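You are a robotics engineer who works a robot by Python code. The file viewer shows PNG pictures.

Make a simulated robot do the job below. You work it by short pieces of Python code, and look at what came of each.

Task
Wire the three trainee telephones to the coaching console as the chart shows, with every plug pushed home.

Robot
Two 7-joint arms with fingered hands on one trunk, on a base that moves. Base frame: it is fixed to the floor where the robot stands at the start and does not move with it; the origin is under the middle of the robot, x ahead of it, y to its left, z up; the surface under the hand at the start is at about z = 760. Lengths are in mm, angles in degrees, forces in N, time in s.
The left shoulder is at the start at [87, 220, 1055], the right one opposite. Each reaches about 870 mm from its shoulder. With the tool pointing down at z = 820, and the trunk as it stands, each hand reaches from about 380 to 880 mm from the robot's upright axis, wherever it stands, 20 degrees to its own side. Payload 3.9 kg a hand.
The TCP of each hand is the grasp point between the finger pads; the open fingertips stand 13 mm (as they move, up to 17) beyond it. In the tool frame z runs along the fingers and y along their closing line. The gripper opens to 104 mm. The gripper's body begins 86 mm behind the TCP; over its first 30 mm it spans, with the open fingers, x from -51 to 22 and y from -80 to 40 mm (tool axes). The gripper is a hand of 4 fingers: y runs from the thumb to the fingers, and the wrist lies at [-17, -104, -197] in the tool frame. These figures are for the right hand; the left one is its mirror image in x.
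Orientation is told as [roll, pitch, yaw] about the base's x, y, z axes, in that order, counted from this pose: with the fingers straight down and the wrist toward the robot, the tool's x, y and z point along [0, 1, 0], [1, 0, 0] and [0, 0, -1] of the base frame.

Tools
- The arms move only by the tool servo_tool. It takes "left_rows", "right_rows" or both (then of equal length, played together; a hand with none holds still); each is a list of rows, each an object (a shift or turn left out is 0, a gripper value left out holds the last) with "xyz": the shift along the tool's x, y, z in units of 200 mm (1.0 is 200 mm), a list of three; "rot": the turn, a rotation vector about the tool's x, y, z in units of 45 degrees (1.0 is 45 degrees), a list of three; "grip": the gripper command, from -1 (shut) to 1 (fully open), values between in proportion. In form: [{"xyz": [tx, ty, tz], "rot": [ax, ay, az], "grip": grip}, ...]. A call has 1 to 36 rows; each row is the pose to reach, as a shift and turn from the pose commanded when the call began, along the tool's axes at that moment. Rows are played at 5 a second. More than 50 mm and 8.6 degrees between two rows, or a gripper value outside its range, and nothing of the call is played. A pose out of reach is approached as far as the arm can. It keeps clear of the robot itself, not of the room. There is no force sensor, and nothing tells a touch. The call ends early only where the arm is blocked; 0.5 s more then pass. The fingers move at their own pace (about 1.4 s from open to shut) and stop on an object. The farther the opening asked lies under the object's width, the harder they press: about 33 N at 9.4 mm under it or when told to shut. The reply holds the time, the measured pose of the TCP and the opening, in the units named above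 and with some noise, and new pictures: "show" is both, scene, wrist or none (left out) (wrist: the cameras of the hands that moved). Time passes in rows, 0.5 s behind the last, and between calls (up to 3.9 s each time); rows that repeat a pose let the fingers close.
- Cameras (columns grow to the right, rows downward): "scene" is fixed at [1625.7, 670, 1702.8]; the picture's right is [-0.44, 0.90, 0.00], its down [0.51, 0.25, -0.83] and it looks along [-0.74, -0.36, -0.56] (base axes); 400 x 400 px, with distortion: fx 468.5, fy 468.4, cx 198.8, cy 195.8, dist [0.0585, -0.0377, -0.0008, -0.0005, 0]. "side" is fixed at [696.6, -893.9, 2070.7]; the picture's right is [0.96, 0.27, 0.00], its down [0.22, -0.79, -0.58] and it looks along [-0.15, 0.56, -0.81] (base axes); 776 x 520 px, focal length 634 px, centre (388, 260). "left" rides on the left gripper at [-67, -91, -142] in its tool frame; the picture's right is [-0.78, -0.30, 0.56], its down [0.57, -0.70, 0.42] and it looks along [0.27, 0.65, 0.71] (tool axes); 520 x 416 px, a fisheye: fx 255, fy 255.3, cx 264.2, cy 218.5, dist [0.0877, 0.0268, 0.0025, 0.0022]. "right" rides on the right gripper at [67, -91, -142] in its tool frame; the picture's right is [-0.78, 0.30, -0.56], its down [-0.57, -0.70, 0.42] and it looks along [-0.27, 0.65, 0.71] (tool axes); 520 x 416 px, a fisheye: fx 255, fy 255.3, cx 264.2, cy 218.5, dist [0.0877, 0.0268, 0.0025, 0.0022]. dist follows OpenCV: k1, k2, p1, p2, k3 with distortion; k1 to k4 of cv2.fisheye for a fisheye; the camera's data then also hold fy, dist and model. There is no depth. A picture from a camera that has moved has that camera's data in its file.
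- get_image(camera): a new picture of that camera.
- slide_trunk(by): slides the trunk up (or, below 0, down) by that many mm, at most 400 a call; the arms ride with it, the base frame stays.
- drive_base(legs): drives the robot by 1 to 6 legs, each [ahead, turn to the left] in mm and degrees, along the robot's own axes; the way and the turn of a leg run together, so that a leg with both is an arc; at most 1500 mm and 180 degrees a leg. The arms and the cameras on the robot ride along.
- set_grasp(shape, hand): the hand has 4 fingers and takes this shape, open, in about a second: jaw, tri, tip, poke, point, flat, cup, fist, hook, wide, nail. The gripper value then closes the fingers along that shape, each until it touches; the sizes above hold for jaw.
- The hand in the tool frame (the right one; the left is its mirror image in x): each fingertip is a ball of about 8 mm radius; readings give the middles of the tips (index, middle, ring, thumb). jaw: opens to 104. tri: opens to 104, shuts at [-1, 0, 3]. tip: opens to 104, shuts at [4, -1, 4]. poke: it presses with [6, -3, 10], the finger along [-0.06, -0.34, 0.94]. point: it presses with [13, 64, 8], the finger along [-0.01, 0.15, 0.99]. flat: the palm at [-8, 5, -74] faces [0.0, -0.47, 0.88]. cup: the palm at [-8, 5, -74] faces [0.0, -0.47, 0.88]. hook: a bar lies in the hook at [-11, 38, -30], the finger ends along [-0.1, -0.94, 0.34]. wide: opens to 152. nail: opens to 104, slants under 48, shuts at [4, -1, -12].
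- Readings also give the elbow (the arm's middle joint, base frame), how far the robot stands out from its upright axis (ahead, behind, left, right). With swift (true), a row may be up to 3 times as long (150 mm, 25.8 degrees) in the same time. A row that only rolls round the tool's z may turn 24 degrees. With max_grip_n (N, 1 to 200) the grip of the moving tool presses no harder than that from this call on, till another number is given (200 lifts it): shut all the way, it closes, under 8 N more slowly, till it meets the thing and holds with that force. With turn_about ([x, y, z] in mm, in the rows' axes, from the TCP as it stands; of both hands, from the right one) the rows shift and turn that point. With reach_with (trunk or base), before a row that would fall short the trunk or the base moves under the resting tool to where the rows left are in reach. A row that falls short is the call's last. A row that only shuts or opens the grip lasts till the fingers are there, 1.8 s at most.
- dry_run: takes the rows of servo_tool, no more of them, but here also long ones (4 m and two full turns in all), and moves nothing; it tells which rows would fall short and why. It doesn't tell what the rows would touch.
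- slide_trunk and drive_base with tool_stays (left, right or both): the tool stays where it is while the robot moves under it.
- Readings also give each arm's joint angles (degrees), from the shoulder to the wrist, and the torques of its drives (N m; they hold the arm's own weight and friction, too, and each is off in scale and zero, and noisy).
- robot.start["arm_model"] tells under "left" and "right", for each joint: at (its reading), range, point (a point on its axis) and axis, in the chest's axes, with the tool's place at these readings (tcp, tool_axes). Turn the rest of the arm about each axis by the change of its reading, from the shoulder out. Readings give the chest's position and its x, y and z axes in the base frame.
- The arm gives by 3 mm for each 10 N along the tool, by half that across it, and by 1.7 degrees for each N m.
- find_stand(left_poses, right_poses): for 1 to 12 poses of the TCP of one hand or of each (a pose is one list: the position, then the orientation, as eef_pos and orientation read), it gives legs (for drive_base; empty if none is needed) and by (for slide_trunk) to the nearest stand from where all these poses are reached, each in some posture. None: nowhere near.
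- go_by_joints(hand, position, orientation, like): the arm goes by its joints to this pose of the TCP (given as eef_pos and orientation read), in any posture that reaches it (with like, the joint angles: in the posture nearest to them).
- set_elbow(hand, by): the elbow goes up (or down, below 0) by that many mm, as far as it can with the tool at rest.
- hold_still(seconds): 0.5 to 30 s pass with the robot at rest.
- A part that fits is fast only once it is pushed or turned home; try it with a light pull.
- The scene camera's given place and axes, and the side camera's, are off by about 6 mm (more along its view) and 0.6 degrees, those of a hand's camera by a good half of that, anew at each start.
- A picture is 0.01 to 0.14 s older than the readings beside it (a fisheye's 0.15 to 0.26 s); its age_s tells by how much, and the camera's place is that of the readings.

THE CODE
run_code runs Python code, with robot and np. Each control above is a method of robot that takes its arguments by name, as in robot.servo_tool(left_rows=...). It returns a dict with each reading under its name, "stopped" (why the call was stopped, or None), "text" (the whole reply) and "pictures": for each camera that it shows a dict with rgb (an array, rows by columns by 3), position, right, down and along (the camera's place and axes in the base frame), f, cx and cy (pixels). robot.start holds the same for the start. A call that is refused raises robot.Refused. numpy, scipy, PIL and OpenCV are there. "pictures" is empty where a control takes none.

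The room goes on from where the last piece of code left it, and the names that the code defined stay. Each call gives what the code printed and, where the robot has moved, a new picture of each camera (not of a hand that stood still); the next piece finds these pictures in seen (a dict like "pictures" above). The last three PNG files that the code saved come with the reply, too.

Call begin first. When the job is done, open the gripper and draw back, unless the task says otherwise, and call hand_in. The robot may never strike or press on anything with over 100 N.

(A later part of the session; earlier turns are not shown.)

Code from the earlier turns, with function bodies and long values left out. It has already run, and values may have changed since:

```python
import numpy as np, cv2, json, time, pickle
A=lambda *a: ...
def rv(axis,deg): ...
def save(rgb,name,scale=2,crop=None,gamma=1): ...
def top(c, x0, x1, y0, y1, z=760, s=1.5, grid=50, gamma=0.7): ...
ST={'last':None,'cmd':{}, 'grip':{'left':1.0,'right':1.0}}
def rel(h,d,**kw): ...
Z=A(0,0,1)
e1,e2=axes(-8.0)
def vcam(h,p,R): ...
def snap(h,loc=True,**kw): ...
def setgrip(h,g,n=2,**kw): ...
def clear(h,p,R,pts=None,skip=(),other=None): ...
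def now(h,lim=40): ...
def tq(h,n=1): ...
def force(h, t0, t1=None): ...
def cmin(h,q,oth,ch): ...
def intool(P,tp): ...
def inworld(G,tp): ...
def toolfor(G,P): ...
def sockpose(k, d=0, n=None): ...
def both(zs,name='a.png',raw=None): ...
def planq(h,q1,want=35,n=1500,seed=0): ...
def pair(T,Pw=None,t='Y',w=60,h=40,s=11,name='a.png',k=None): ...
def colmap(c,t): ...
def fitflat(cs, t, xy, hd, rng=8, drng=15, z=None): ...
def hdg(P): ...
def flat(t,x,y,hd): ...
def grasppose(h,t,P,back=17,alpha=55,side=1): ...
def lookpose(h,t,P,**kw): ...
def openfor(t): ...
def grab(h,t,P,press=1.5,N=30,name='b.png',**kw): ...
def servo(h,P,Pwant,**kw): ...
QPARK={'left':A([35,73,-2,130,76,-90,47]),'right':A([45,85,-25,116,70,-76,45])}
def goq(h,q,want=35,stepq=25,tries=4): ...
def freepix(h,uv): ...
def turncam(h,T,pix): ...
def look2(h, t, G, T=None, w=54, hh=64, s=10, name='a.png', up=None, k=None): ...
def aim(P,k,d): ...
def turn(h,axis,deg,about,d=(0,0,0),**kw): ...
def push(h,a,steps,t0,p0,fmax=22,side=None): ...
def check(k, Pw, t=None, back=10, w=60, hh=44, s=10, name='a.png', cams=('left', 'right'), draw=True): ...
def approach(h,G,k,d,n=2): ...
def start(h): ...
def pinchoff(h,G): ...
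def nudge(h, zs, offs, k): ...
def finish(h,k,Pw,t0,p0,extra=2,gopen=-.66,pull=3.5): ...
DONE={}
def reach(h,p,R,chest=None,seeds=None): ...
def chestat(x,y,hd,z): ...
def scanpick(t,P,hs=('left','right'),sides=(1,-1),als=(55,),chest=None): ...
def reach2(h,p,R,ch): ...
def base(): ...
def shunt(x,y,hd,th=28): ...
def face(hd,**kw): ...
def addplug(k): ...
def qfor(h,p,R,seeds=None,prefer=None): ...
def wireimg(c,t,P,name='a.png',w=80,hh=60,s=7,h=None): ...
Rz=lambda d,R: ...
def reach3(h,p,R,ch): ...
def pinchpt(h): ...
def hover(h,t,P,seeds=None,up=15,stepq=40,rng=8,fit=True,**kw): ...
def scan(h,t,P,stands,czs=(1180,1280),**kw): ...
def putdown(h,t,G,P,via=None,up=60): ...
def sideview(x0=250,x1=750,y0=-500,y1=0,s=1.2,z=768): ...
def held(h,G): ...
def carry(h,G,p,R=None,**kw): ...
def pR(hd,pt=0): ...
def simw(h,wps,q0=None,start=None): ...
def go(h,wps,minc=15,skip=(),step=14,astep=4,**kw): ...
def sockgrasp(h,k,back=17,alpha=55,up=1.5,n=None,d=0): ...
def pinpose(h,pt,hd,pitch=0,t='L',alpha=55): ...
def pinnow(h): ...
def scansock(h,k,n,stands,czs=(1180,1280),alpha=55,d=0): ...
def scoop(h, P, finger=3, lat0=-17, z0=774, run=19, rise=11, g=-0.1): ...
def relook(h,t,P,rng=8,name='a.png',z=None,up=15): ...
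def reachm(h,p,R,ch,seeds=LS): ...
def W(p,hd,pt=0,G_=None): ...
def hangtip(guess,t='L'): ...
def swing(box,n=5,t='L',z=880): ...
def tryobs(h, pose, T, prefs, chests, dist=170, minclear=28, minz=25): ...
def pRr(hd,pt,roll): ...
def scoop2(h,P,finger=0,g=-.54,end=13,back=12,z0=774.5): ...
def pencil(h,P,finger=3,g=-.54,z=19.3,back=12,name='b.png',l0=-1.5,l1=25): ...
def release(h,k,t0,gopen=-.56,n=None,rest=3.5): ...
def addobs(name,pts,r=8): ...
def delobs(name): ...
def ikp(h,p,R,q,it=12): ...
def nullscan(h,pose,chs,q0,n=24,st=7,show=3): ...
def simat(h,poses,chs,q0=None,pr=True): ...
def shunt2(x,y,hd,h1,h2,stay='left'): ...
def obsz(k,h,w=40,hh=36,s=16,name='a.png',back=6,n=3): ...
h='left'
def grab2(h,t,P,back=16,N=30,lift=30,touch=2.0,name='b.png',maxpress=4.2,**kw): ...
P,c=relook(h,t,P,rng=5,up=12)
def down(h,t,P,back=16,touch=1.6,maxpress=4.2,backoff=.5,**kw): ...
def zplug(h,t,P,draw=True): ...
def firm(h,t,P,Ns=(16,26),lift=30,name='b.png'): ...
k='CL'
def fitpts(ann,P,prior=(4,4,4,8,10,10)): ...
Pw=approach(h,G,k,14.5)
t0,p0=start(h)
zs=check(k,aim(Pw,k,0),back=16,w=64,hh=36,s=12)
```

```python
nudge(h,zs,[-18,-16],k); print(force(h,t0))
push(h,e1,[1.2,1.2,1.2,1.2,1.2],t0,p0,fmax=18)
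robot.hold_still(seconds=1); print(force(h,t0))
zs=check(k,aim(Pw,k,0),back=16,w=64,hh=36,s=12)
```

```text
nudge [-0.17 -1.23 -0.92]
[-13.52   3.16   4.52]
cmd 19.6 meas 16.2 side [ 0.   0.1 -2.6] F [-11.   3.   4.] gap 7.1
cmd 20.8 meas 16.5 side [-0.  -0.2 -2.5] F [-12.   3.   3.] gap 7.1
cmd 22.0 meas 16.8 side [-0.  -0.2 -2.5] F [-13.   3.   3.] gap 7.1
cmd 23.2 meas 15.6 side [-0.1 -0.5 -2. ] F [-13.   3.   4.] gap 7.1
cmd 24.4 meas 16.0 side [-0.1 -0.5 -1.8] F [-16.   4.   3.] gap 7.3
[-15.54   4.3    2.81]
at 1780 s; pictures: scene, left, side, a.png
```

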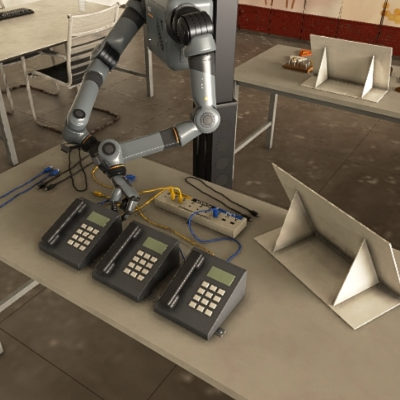

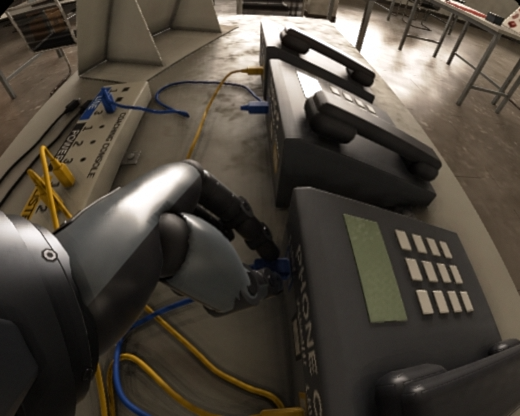

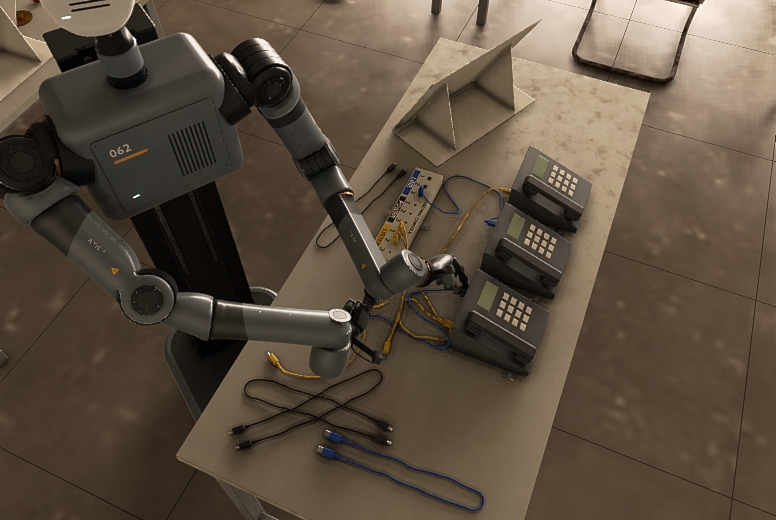

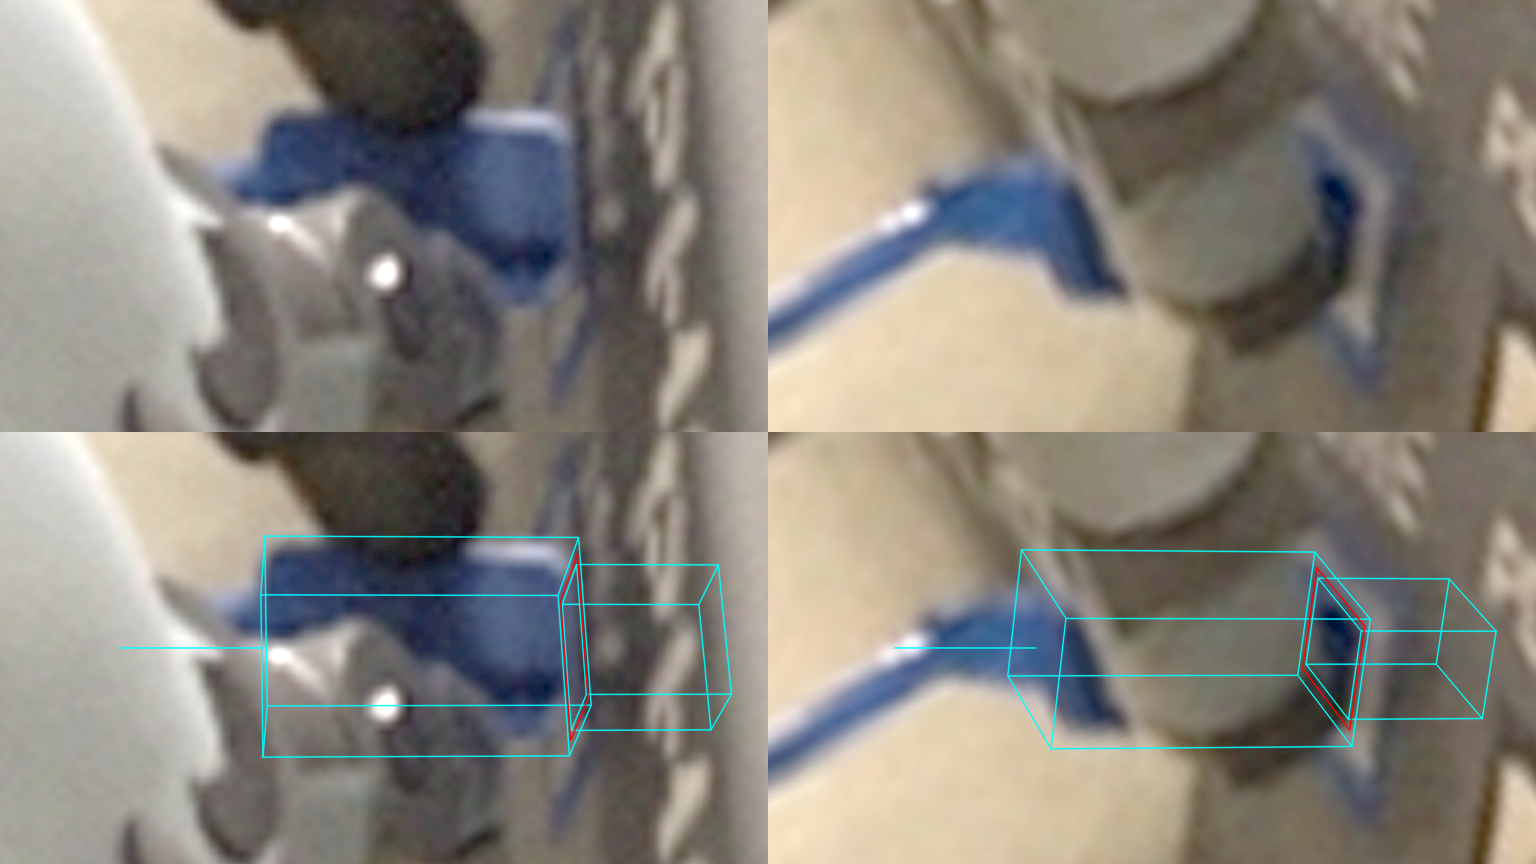

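```python
release(h,k,t0,gopen=-.56)
rel(h,-e1*6+Z*22,step=5,quiet=True); rel(h,-e1*20+Z*20,step=8,quiet=True)
zs=check(k,sockpose(k,0),back=16,w=64,hh=36,s=12); now(h)
DONE['CL']='B2'; addplug('CL')
```

```text
F before opening [-0.45  1.75  2.36]
open 23.7
left clear {'phoneC': (33, 'hand5'), 'plugKY2': (31, 'hand13'), 'cordlow': (18, 'hand12')}
at 1789 s; pictures: scene, left, side, a.png
```

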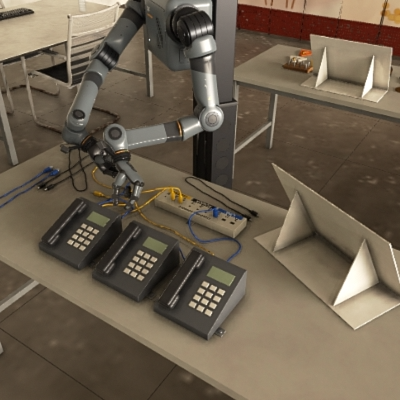

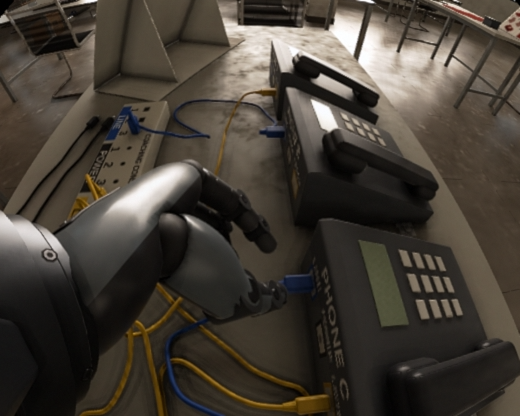

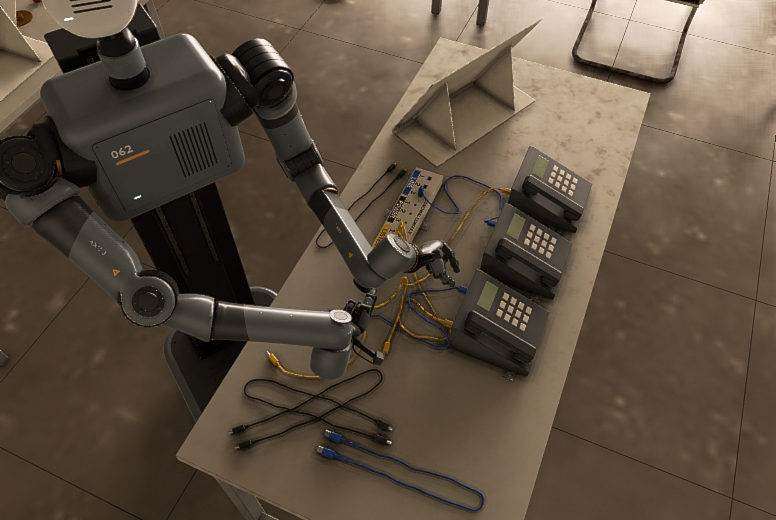

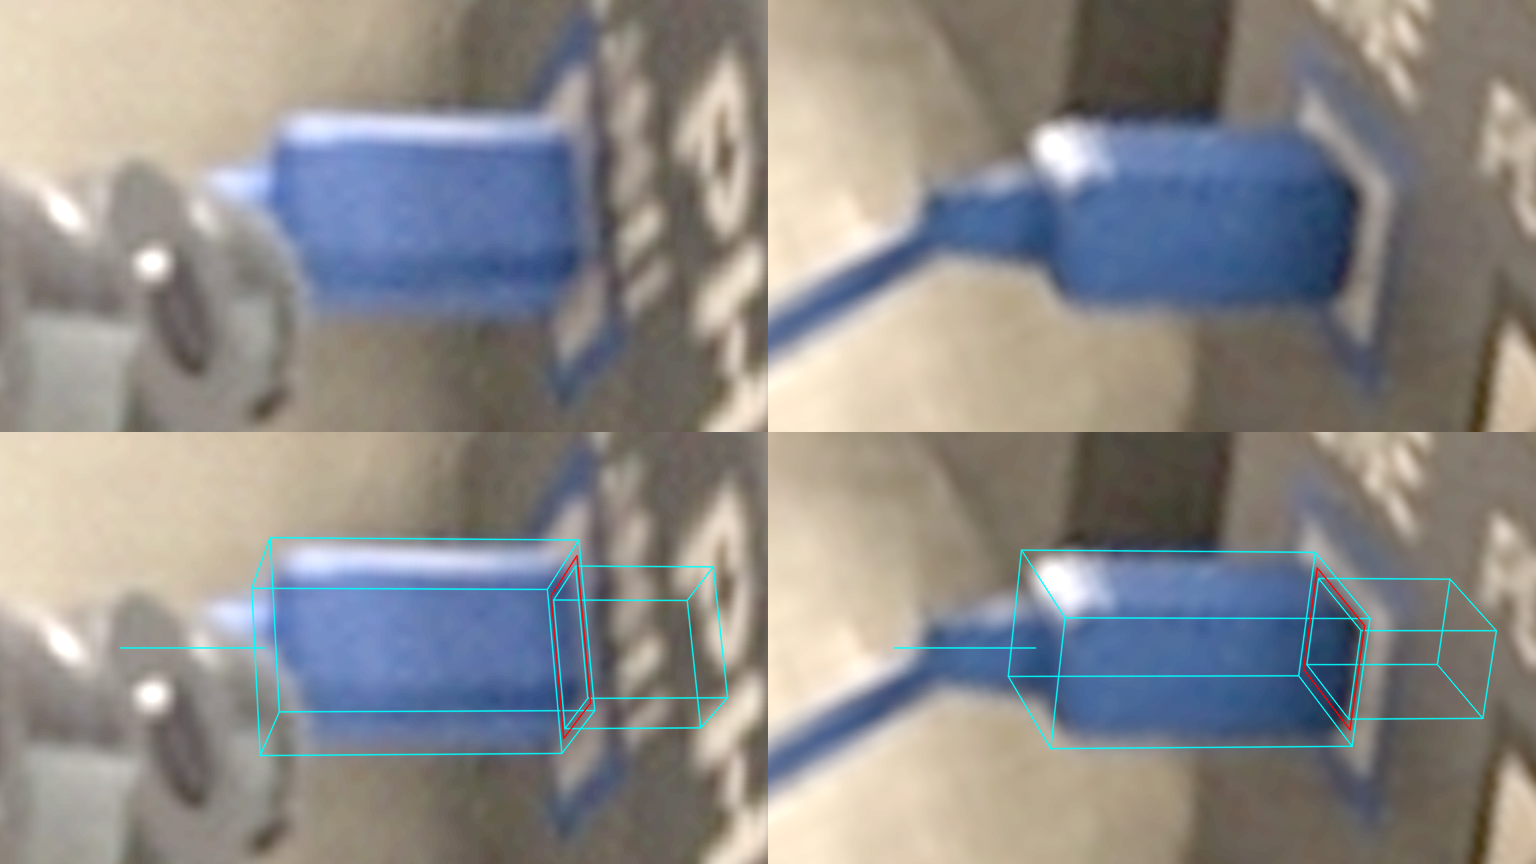

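```python
go('right',[(ST['cmd']['right'][0]+A(-30,-60,110),ST['cmd']['right'][1])],quiet=True,step=20,skip=('cordlow',))
goq('right',QPARK['right'])
go(h,[(ST['cmd'][h][0]+A(-20,-10,70),ST['cmd'][h][1])],quiet=True,step=20,skip=('cordlow',))
c=snap(h)
delobs('cordlow')
for an in (0,20,35,50):
    n=rv(Z,an)@(-e1); ps=sockgrasp('left','KY3',back=16,n=n); cl=clear('left',*ps)
    print(an,np.round(n,2),{k_:v for k_,v in cl.items() if v[0]<35 and k_!='other'},'cam',np.round(vcam('left',*ps)['position']))
    for st in [(2,-140,-41),(2,-140,-20),(2,-140,0)]:
        print('   ',st,[reachm('left',*ps,chestat(*st,cz),[[-41,29,-6,105,-41,21,16],[-20,20,-20,110,-20,-30,80],[0,60,-50,110,40,-20,60]]) for cz in (1200,1290)])
save(top(c,380,700,-380,80,z=772,s=2.4,grid=100),'a.png',1)
save(sideview(300,750,-450,100,1.8),'b.png',1)
```

```text
sim right err 0 margin 25 [ 55.  20. -67.  82. 117. -66. 116.] {'other': (33, 'hand5/hand17')}
right hand would fall short: row 1, 2 (row 1: the arm would meet the other arm; short by 18.0 mm and 0.0 degrees; another posture of the arm reaches the last pose; with reach_with the robot looks for a place from which the rows are in reach)
right fingertips at the last pose, as now bent (base frame): [[433.0, -235.0, 955.0], [412.0, -284.0, 972.0], [393.0, -291.0, 979.0], [432.0, -239.0, 988.0]]
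Traceback (most recent call last):
  File "code265", line 1, in <module>
    go('right',[(ST['cmd']['right'][0]+A(-30,-60,110),ST['cmd']['right'][1])],quiet=True,step=20,skip=('cordlow',))
    ~~^^^^^^^^^^^^^^^^^^^^^^^^^^^^^^^^^^^^^^^^^^^^^^^^^^^^^^^^^^^^^^^^^^^^^^^^^^^^^^^^^^^^^^^^^^^^^^^^^^^^^^^^^^^^^
  File "code113", line 13, in go
    if bad or 'every row is in reach' not in r['text']: print(r['text'][:600]); raise RuntimeError('not played %s'%bad)
                                                                                ^^^^^^^^^^^^^^^^^^^^^^^^^^^^^^^^^^^^^^^
RuntimeError: not played {}
at 1789 s; pictures: scene, side
```

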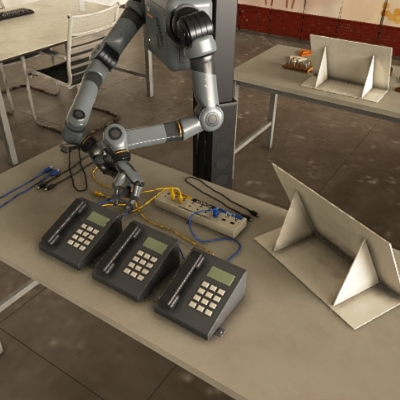

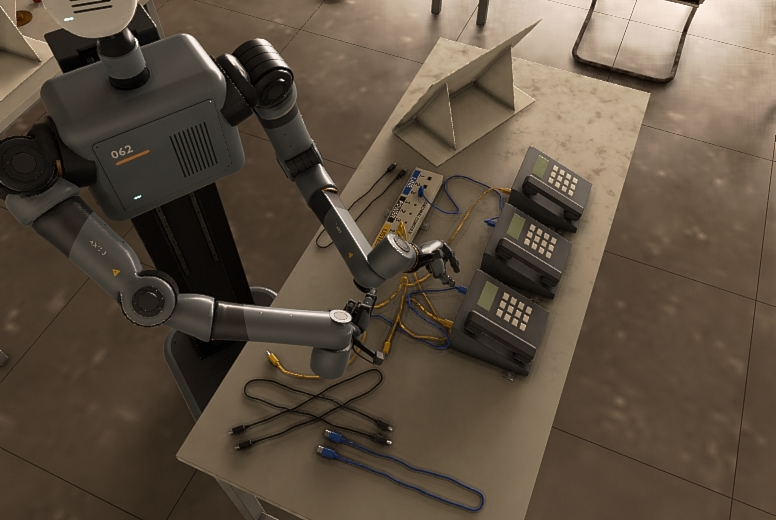

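```python
pr_,Rr_=ST['cmd']['right']
go('right',[(pr_+A(-30,-90,15),Rr_),(pr_+A(-40,-150,110),Rr_)],quiet=True,step=20,skip=('cordlow',))
goq('right',QPARK['right'])
go(h,[(ST['cmd'][h][0]+A(-10,-10,50),ST['cmd'][h][1])],quiet=True,step=20,skip=('cordlow',))
c=snap(h)
delobs('cordlow')
for an in (0,20,35,50):
    n=rv(Z,an)@(-e1); ps=sockgrasp('left','KY3',back=16,n=n); cl=clear('left',*ps)
    print(an,np.round(n,2),{k_:v for k_,v in cl.items() if v[0]<35 and k_!='other'},'cam',np.round(vcam('left',*ps)['position']))
    for st in [(2,-140,-41),(2,-140,-20),(2,-140,0)]:
        print('   ',st,[reachm('left',*ps,chestat(*st,cz),[[-41,29,-6,105,-41,21,16],[-20,20,-20,110,-20,-30,80],[0,60,-50,110,40,-20,60]]) for cz in (1200,1290)])
save(top(c,380,700,-380,80,z=772,s=2.4,grid=100),'a.png',1)
save(sideview(300,750,-450,100,1.8),'b.png',1)
```

```text
sim right err 0 margin 23 [ 54.  26. -62.  78. 120. -75. 109.] {}
goq vias 0 clear 35
right t 1795.5 pos [ 236.  -780.1 1243.5] rpy [ -0.2  -3.7 -44.1] gap 15.2 err [0.22 1.01 0.3 ] [ 0.13  0.02 -0.05] 
   q [ 44.9  85.2 -24.8 116.1  70.2 -76.   45.1] elbow [-180.5 -635.9 1311.7] stopped None
right clear {}
sim left err 0 margin 20 [-10.   2.   1. 106. -42. -95. 143.] {'cordlow': (31, 'hand11')}
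loc left ['KL1', 'KL2', 'KP1'] shift [ 0.48 -1.01 -0.51] [-0.01  0.07 -0.02] rms 0.12
0 [-0.99  0.14  0.  ] {'console': (5, 'hand5'), 'plugKY2': (-4, 'hand5'), 'plugKY1': (17, 'hand6'), 'table': (34, 'hand18')} cam [294.  91. 820.]
    (2, -140, -41) [(5, [-61, -5, 21, 115, -64, 48, 16]), (11, [-55, 1, 14, 99, -49, 44, -2])]
    (2, -140, -20) [(19, [-47, 24, 0, 115, -63, 31, 22]), (25, [-40, 22, -7, 99, -46, 31, 0])]
    (2, -140, 0) [(35, [-21, 39, -21, 108, -67, 24, 33]), (49, [-17, 36, -33, 95, -38, 22, 0])]
20 [-0.98 -0.21  0.  ] {'console': (5, 'hand5'), 'plugKY2': (-2, 'hand5'), 'plugKY1': (25, 'hand6'), 'table': (34, 'hand18')} cam [271.  30. 820.]
    (2, -140, -41) [(4, [-61, 78, -23, 121, -87, -61, 96]), (16, [-50, 59, -27, 103, -101, -52, 101])]
    (2, -140, -20) [(24, [-41, 60, -21, 120, -94, -27, 82]), (21, [-45, 1, -5, 103, -51, 20, -7])]
    (2, -140, 0) [(30, [-22, 40, -32, 114, -70, -6, 38]), (37, [-28, 15, -24, 98, -49, 10, -4])]
35 [-0.89 -0.45  0.  ] {'console': (5, 'hand5'), 'plugKY2': (1, 'hand5'), 'plugKY1': (33, 'hand5'), 'table': (34, 'hand18')} cam [268. -19. 820.]
    (2, -140, -41) [(18, [-44, 79, -43, 125, -69, -78, 86]), (23, [-42, 57, -39, 105, -81, -66, 88])]
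    (2, -140, -20) [(22, [-29, 61, -40, 122, -72, -52, 64]), (38, [-28, 47, -39, 103, -87, -45, 75])]
    (2, -140, 0) [(29, [-16, 40, -44, 115, -67, -32, 39]), (47, [-13, 36, -44, 96, -90, -29, 65])]
50 [-0.74 -0.67  0.  ] {'console': (5, 'hand5'), 'plugKY2': (4, 'hand5'), 'table': (34, 'hand18')} cam [278. -67. 820.]
    (2, -140, -41) [(18, [-42, 64, -40, 126, -63, -85, 75]), (29, [-37, 51, -42, 106, -69, -78, 80])]
    (2, -140, -20) [(23, [-30, 43, -39, 120, -70, -61, 51]), (42, [-20, 43, -49, 102, -73, -64, 66])]
    (2, -140, 0) [(33, [-25, 18, -38, 111, -75, -37, 29]), (49, [-6, 33, -57, 94, -74, -53, 57])]
at 1797 s; pictures: scene, right, left, side, a.png, b.png
```

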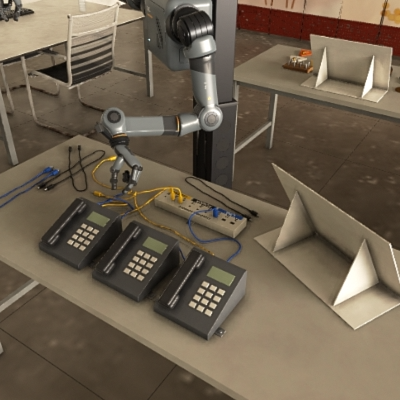

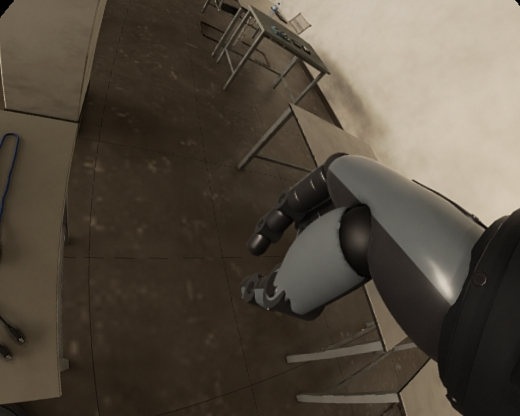

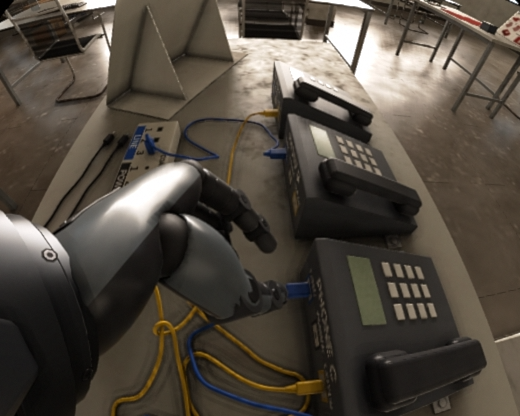

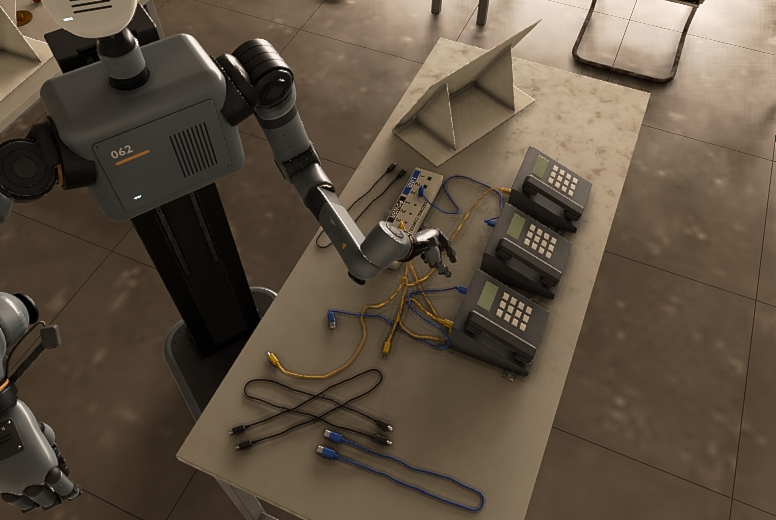

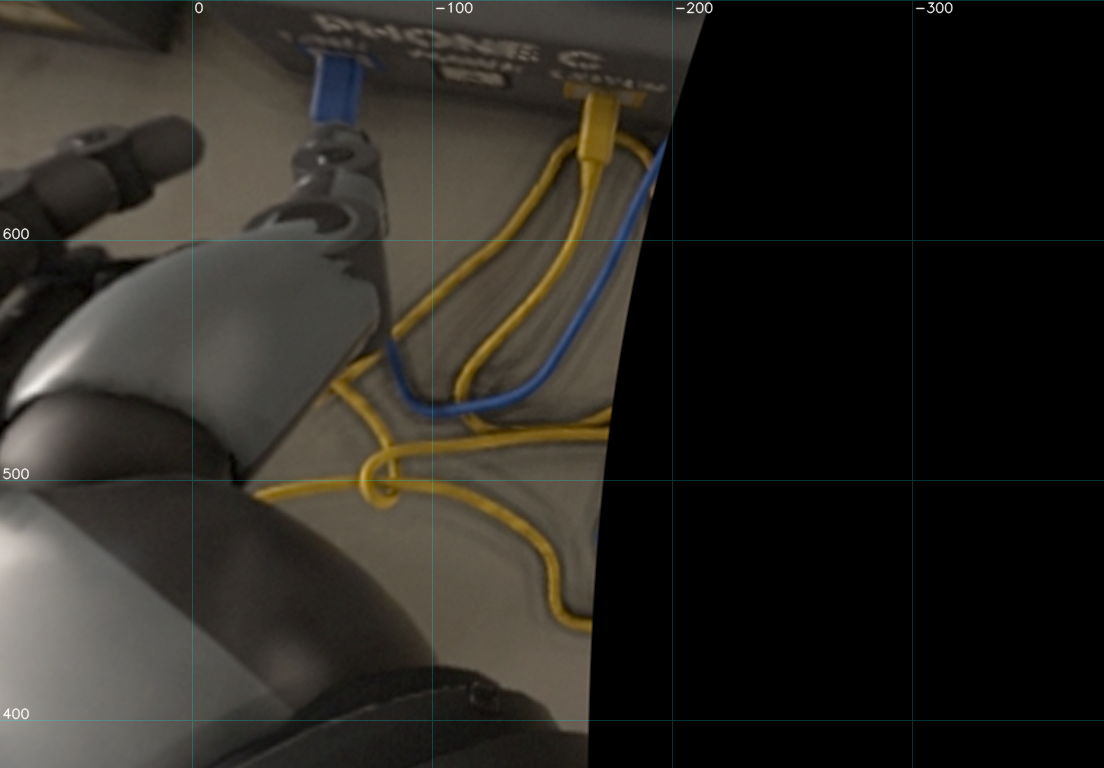

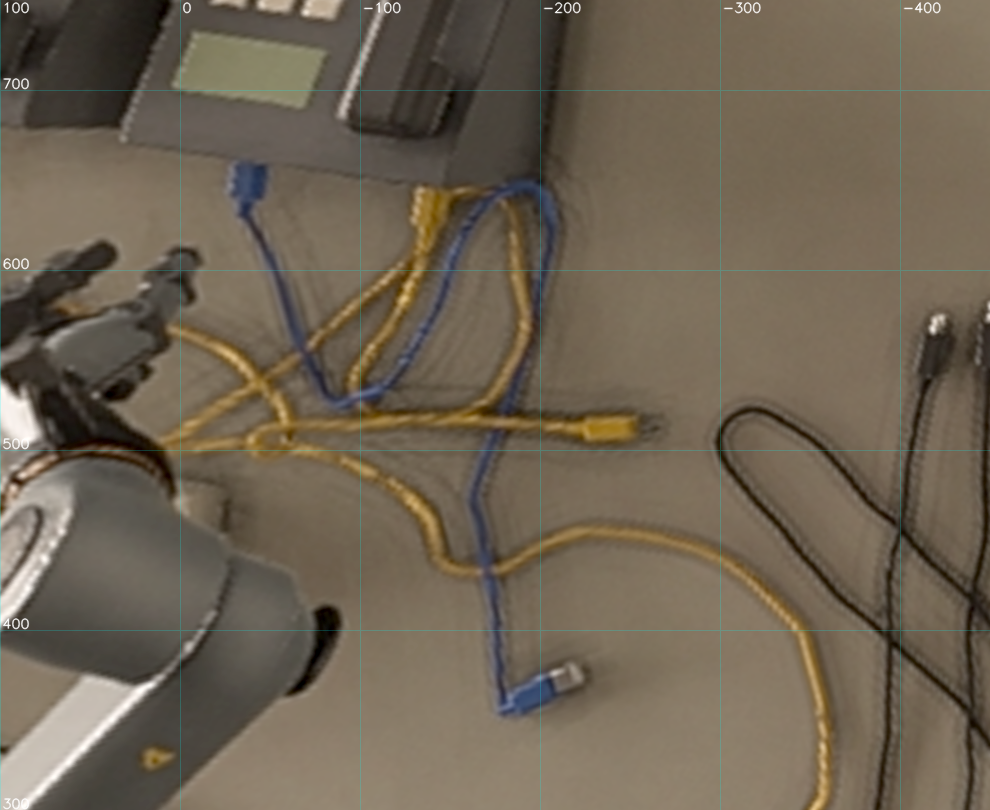

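```python
t='Y'; k='KY3'
Pg=flat('Y',513,-265,-92); pk,Rk=lookpose(h,t,Pg)
setgrip(h,openfor(t),max_grip_n=200)
pc,Rc=ST['cmd'][h]
go(h,[(pk+Z*90,Rk),(pk+Z*14,Rk)],step=20)
P,c=relook(h,t,Pg,rng=14,up=14)
print(P[0],hdg(P))
```

```text
sim left err 0 margin 14 [-29.  33. -21. 115. -16. -45. 111.] {}
left t 1803.4 pos [ 513.5 -202.3  821.4] rpy [-34.1   8.2  14.7] gap 20.9 err [-1.03  0.46  0.26] [0.13 0.11 0.26] 
   q [-29.4  35.  -21.9 115.7 -16.5 -45.1 113.2] elbow [ 210.9  174.1 1072.1] stopped None
loc left ['BP', 'BY', 'CP'] shift [-1.18 -2.17  0.15] [-0.03 -0.03  0.  ] rms 0.04
flat fit [ 514.61 -263.6   -89.13] score 0.64
[ 514.63 -264.8   768.1 ] -89.12712190142408
at 1805 s; pictures: scene, left, side, a.png
```

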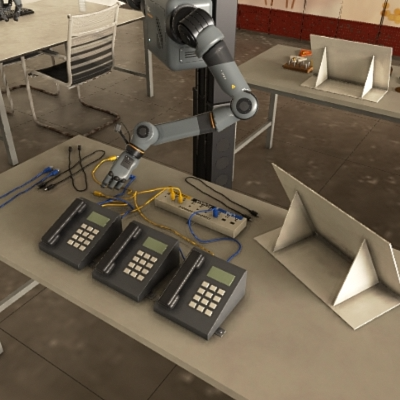

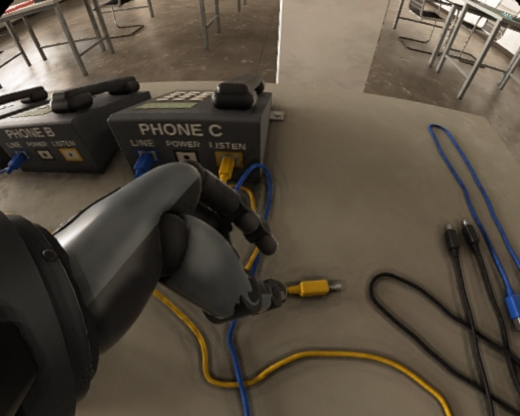

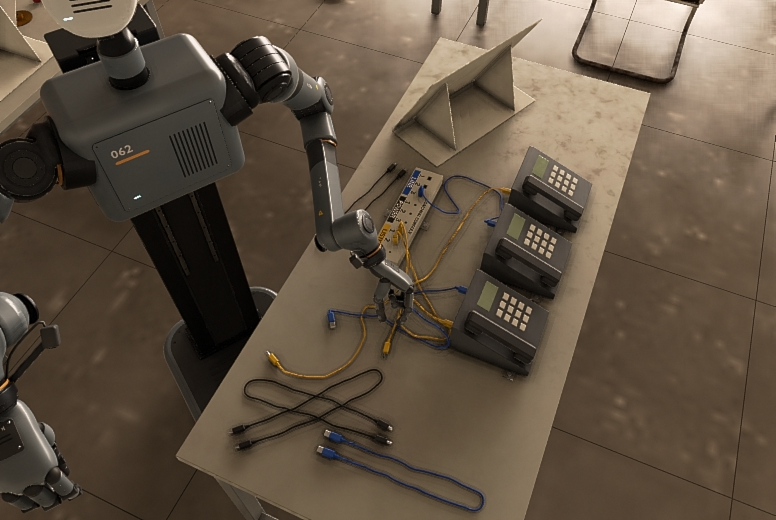

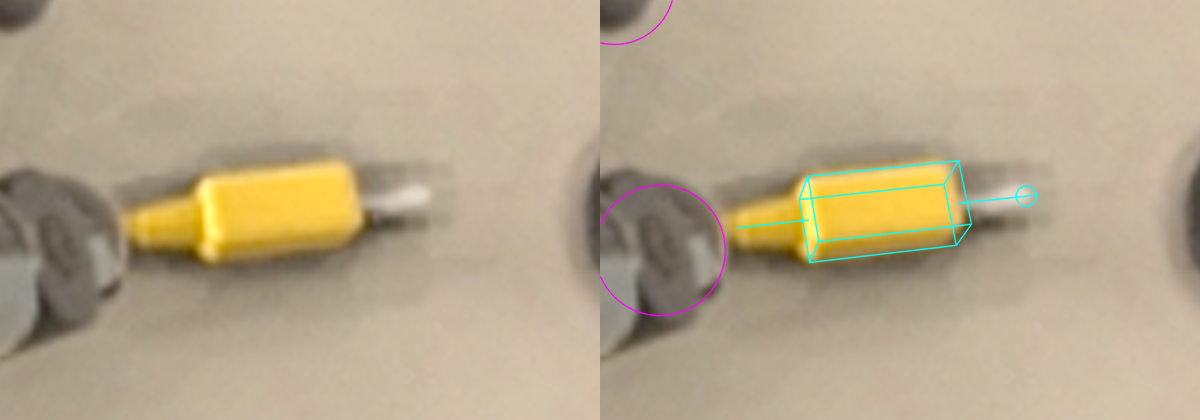

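```python
def pick(h,t,P,back=16,gopen=-.62,lift=30,Ns=(16,27),gmin=3):
    setgrip(h,gopen,max_grip_n=200)
    t0=down(h,t,P,back=back)
    z0=zplug(h,t,P)
    r=setgrip(h,-1,n=5,max_grip_n=8); g=r[h+'_finger_gap']; print('soft gap',g,force(h,t0))
    z1=zplug(h,t,P); both([z0,z1],'a.png')
    assert g>gmin
    return firm(h,t,P,Ns=Ns,lift=lift)
G=pick(h,t,P,back=16)
```

```text
vfix d [  1.71 -39.3  -28.99] [-0.33 -0.1   2.59]
vfix d [ -0.8   -0.55 -15.36] [0.15 0.14 0.22]
mean corr [-0.4  -0.68 -0.92]
pressed 1.1 F [0.76 0.26 3.72]
soft gap 7.0 [-1.55 -0.72  3.6 ]
gaps [6.2, 6.5, 6.1, 6.3] [[-7.6, 9.7, 4.1], [3.1, -9.9, 2.5]]
at 1826 s; pictures: scene, left, side, a.png, b.png
```

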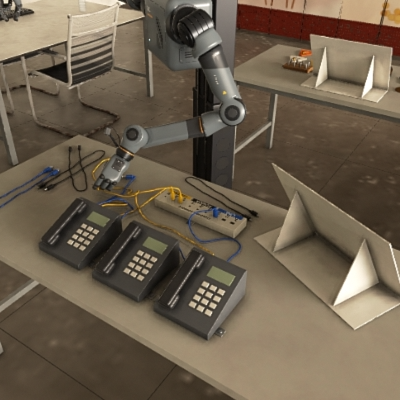

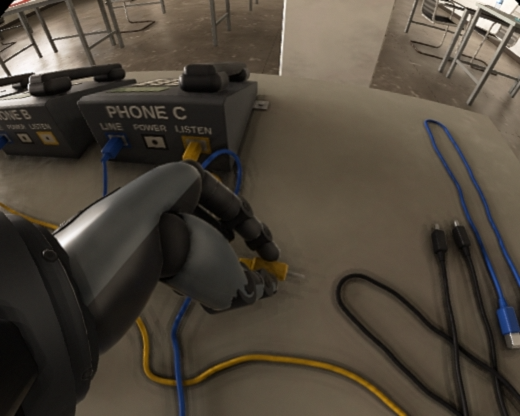

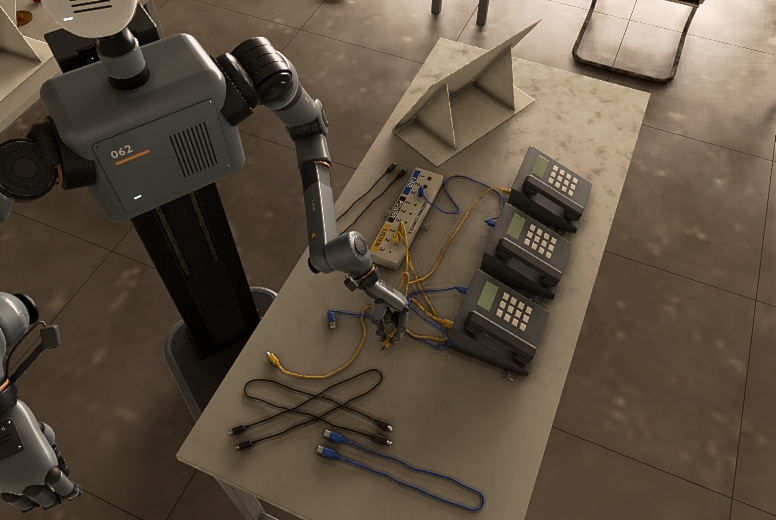

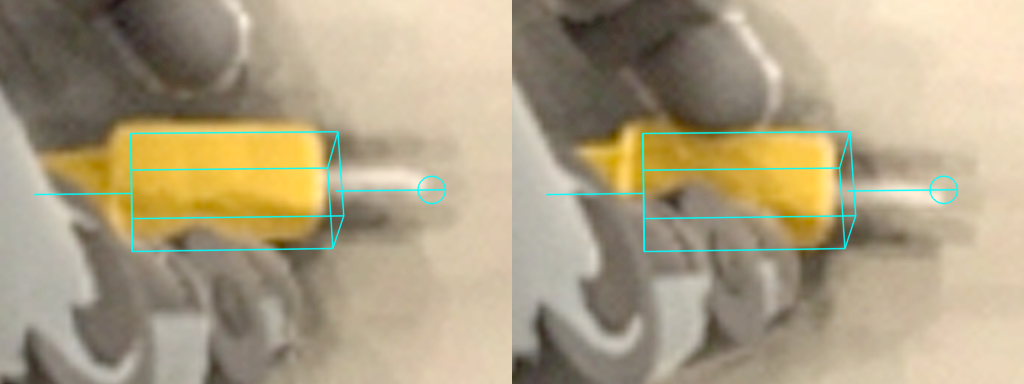

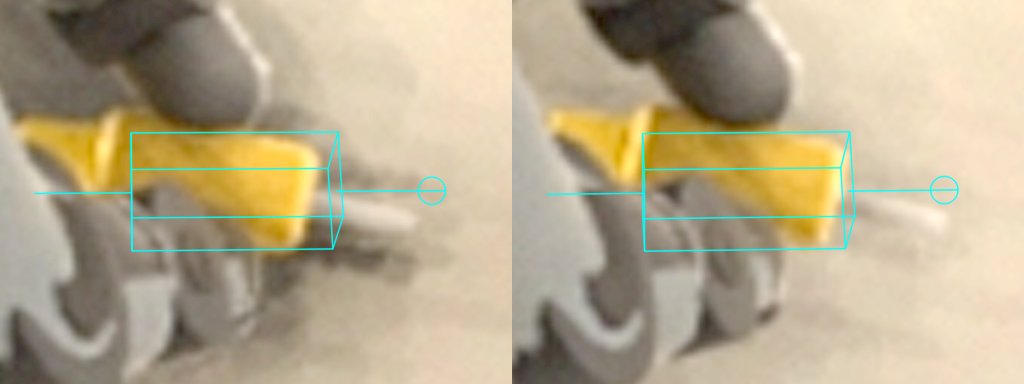

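```python
rel(h,-Z*22,step=7,quiet=True)
zs=[]
for N in (6,14,22,28):
    r=setgrip(h,-1,n=4,max_grip_n=N); print(N,r['left_finger_gap'],A(r['left_fingertips'])[[0,3]].tolist()); zs.append(zplug(h,t,held(h,G)))
save(np.vstack([np.hstack([z.im for z in zs[:2]]),np.hstack([z.im for z in zs[2:]])]),'a.png',1)
```

```text
6 5.9 [[-8.2, 10.8, 3.6], [1.7, -10.8, 3.2]]
14 5.3 [[-8.2, 10.8, 3.6], [2.1, -10.5, 3.6]]
22 3.5 [[-8.2, 10.8, 3.6], [1.9, -9.7, 3.2]]
28 2.6 [[-8.5, 9.7, 4.2], [4.2, -9.9, 2.3]]
at 1833 s; pictures: scene, left, side, a.png
```

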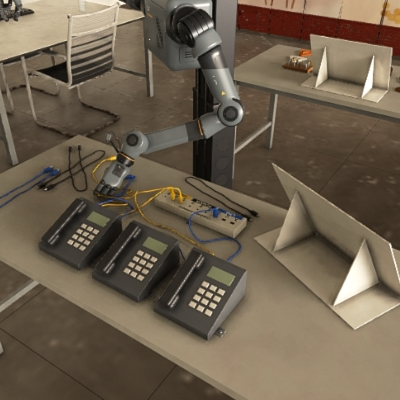

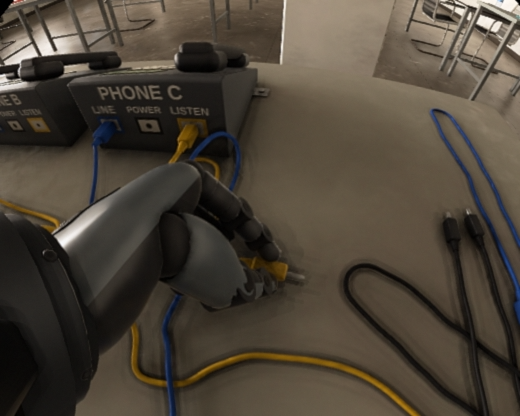

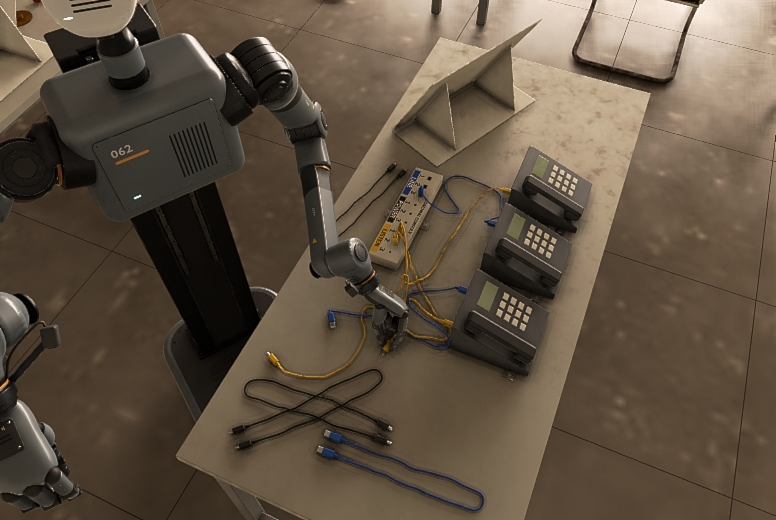

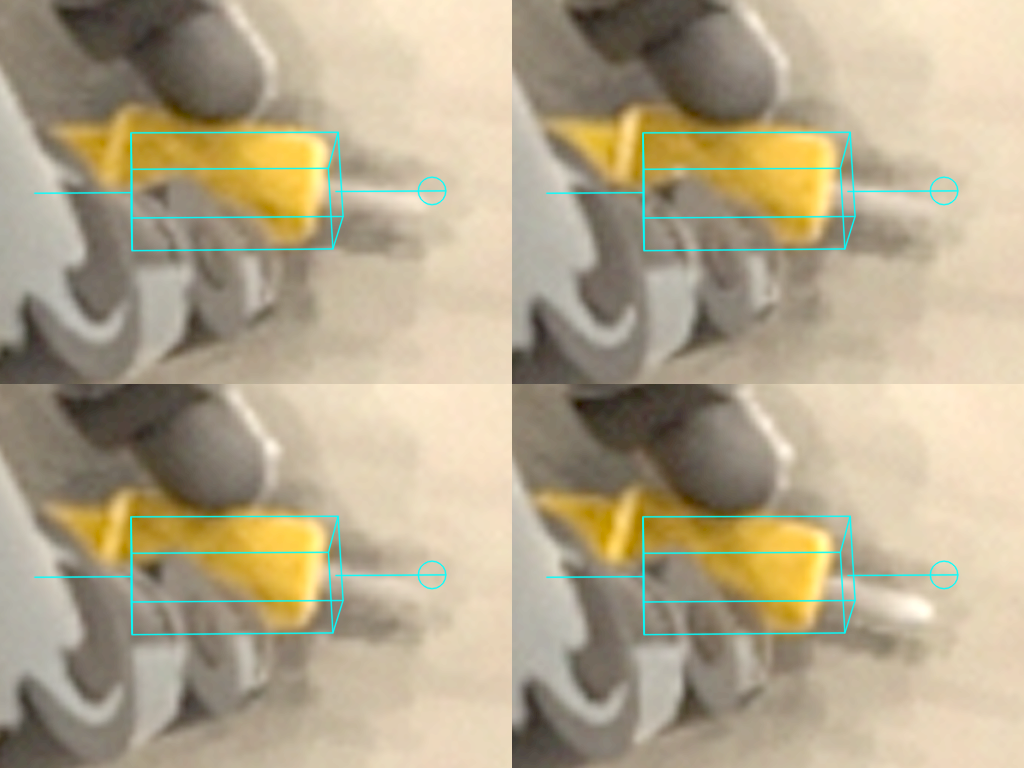

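```python
setgrip(h,-1,n=2,max_grip_n=14)
rel(h,-Z*6.5,step=2,quiet=True,hold=1)
setgrip(h,-.6,n=3,max_grip_n=200)
rel(h,Z*25,step=6,quiet=True)
P,c=relook(h,t,flat('Y',514,-264,-97),rng=8,up=12)
print(P[0],hdg(P), A(ST['last']['left_fingertips'])[[0,3]])
```

```text
loc left ['BP', 'BY'] shift [ 0.17 -0.08  0.37] [ 0.03 -0.03  0.01] rms 0.04
flat fit [ 520.19 -254.76 -102.86] score 0.62
[ 519.92 -255.92  768.1 ] -102.8592578073201 [[ -7.8  17.9   4.4]
 [  0.3 -18.9   3.5]]
at 1840 s; pictures: scene, left, side, a.png
```

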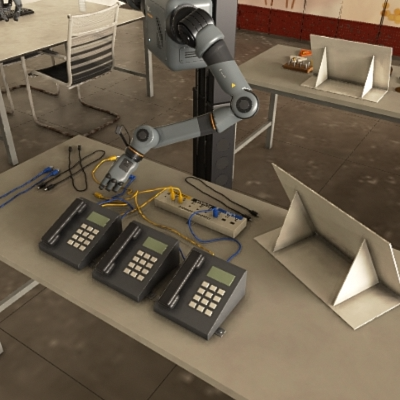

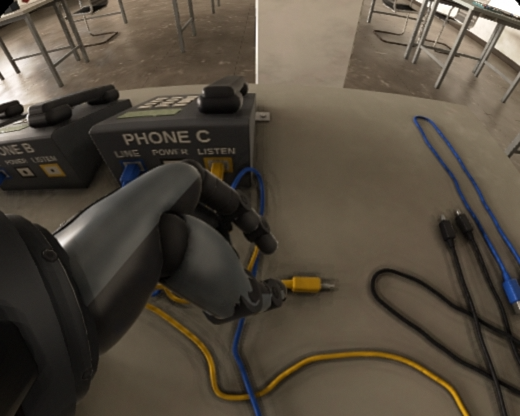

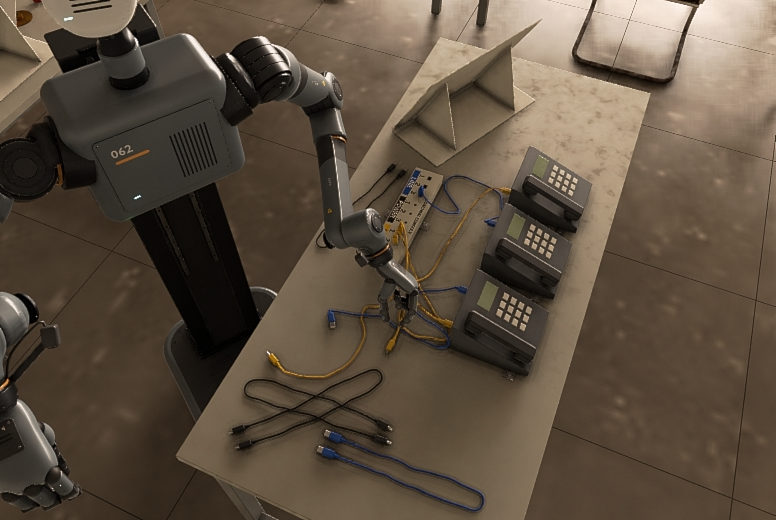

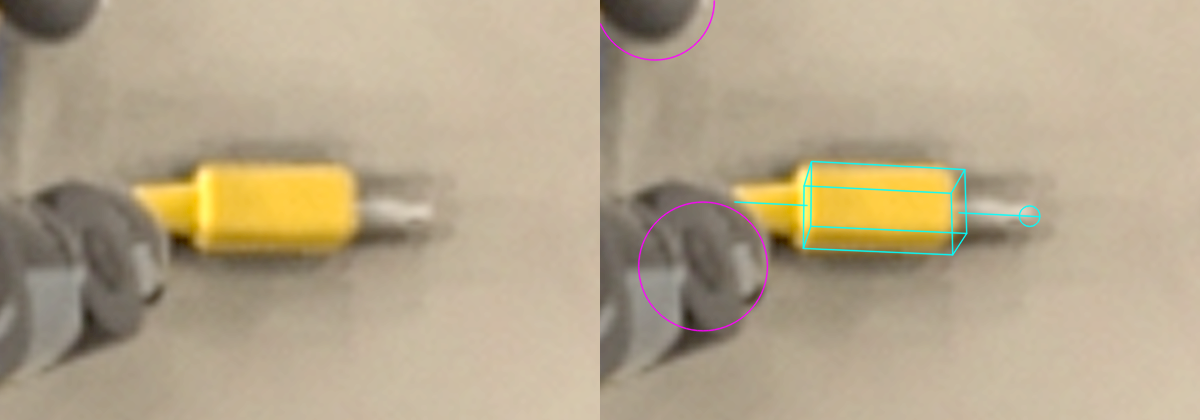

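```python
Pq=flat('Y',P[0][0]+.2,P[0][1]+1,hdg(P)+4.5)
setgrip(h,-.62)
G=grab(h,t,Pq,back=16.5,press=1.2,lift=25); print(A(ST['last']['left_fingertips'])[[0,3]])
```

```text
vfix d [  1.83 -31.31 -26.54] [-0.09 -0.09 -1.6 ]
vfix d [  1.25   1.46 -16.17] [-0.33 -0.02  0.08]
vfix d [-0.72 -1.28 -6.5 ] [0.14 0.27 0.26]
F [ 0.72 -0.18  0.26]
tool off [ 0.46 -0.26 -0.24]
gaps 4.6 3.6 4.0
[[ -7.1   7.8   4.1]
 [  3.9 -11.9   1.9]]
at 1852 s; pictures: scene, left, side, b.png
```

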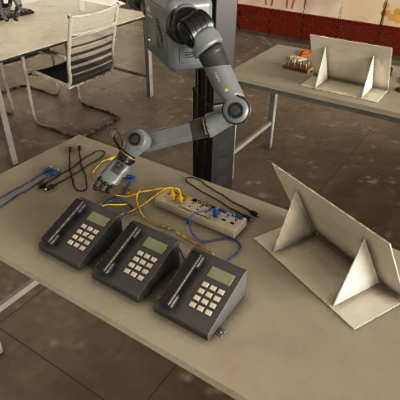

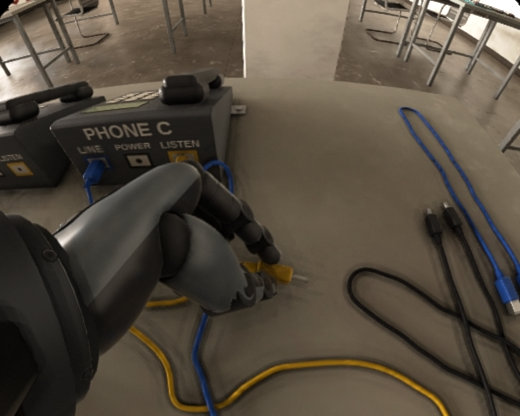

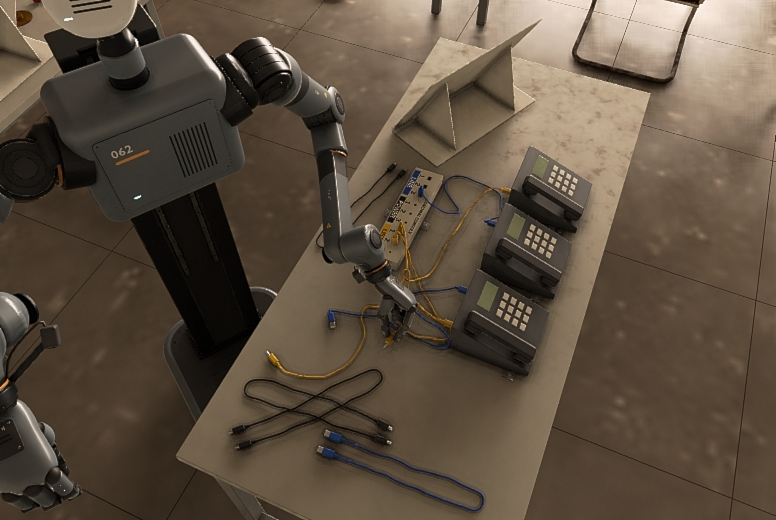

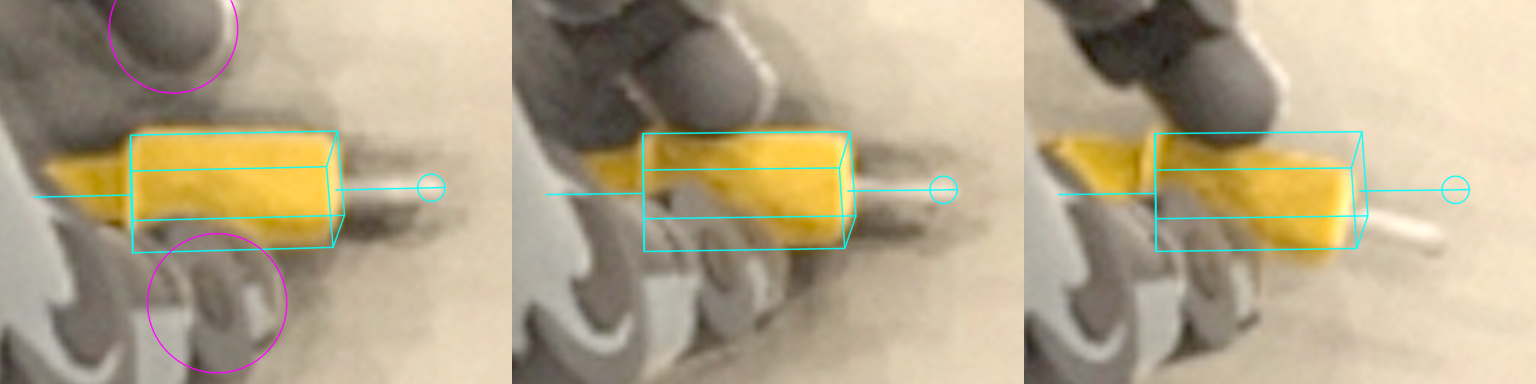

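```python
setgrip(h,-1,n=2,max_grip_n=22)
# account for the skew in the hand
Pn=held(h,G); pc=pinchpt(h); Rs=rv(Z,-11)
G=intool((pc+Rs@(Pn[0]-pc),Rs@Pn[1]),ST['cmd'][h])
n=rv(Z,40)@(-e1); hn=np.degrees(np.arctan2(n[1],n[0])); print(hn)
go(h,[W((500,-230,860),-115)],step=12)
face(-22,tool_stays='left')
go(h,[W((455,-150,905),-135,-35),W((445,-50,880),hn,-75),toolfor(G,sockpose(k,40,n))],step=12,skip=('plug',))
print(ST['last']['left_finger_gap'],A(ST['last']['left_fingertips'])[[0,3]])
save(sideview(300,750,-350,150,1.8),'b.png',1)
```

```text
-148.0
sim left err 0 margin 20 [-29.  50. -22. 124.  -5. -42. 109.] {}
left t 1854.7 pos [ 506.8 -210.7  864.3] rpy [-34.3   8.    2.9] gap 2.4 err [-1.18 -0.52  0.5 ] [ 0.17 -0.05  0.18] 
   q [-29.4  48.3 -21.5 123.5  -4.6 -42.2 107.4] elbow [ 254.7  205.3 1111.6] stopped None
base [2.2, -141.2, -22.3] None
sim left err 0 margin 9 [-19.  61. -55. 108. -80. -68.  88.] {'plugKY2': (4, 'hand5')}
left t 1863.9 pos [451.1  -6.  854.5] rpy [ 51.3 -27.4 -48.9] gap 2.6 err [-0.63  0.54 -1.14] [-0.01  0.02  0.  ] 
   q [-14.9  62.5 -60.  108.4 -77.5 -70.7  88.1] elbow [ 202.7  282.9 1137.8] stopped None
2.6 [[ -7.2   7.4   4. ]
 [  3.5 -12.    2.7]]
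at 1864 s; pictures: scene, right, left, side, b.png
```

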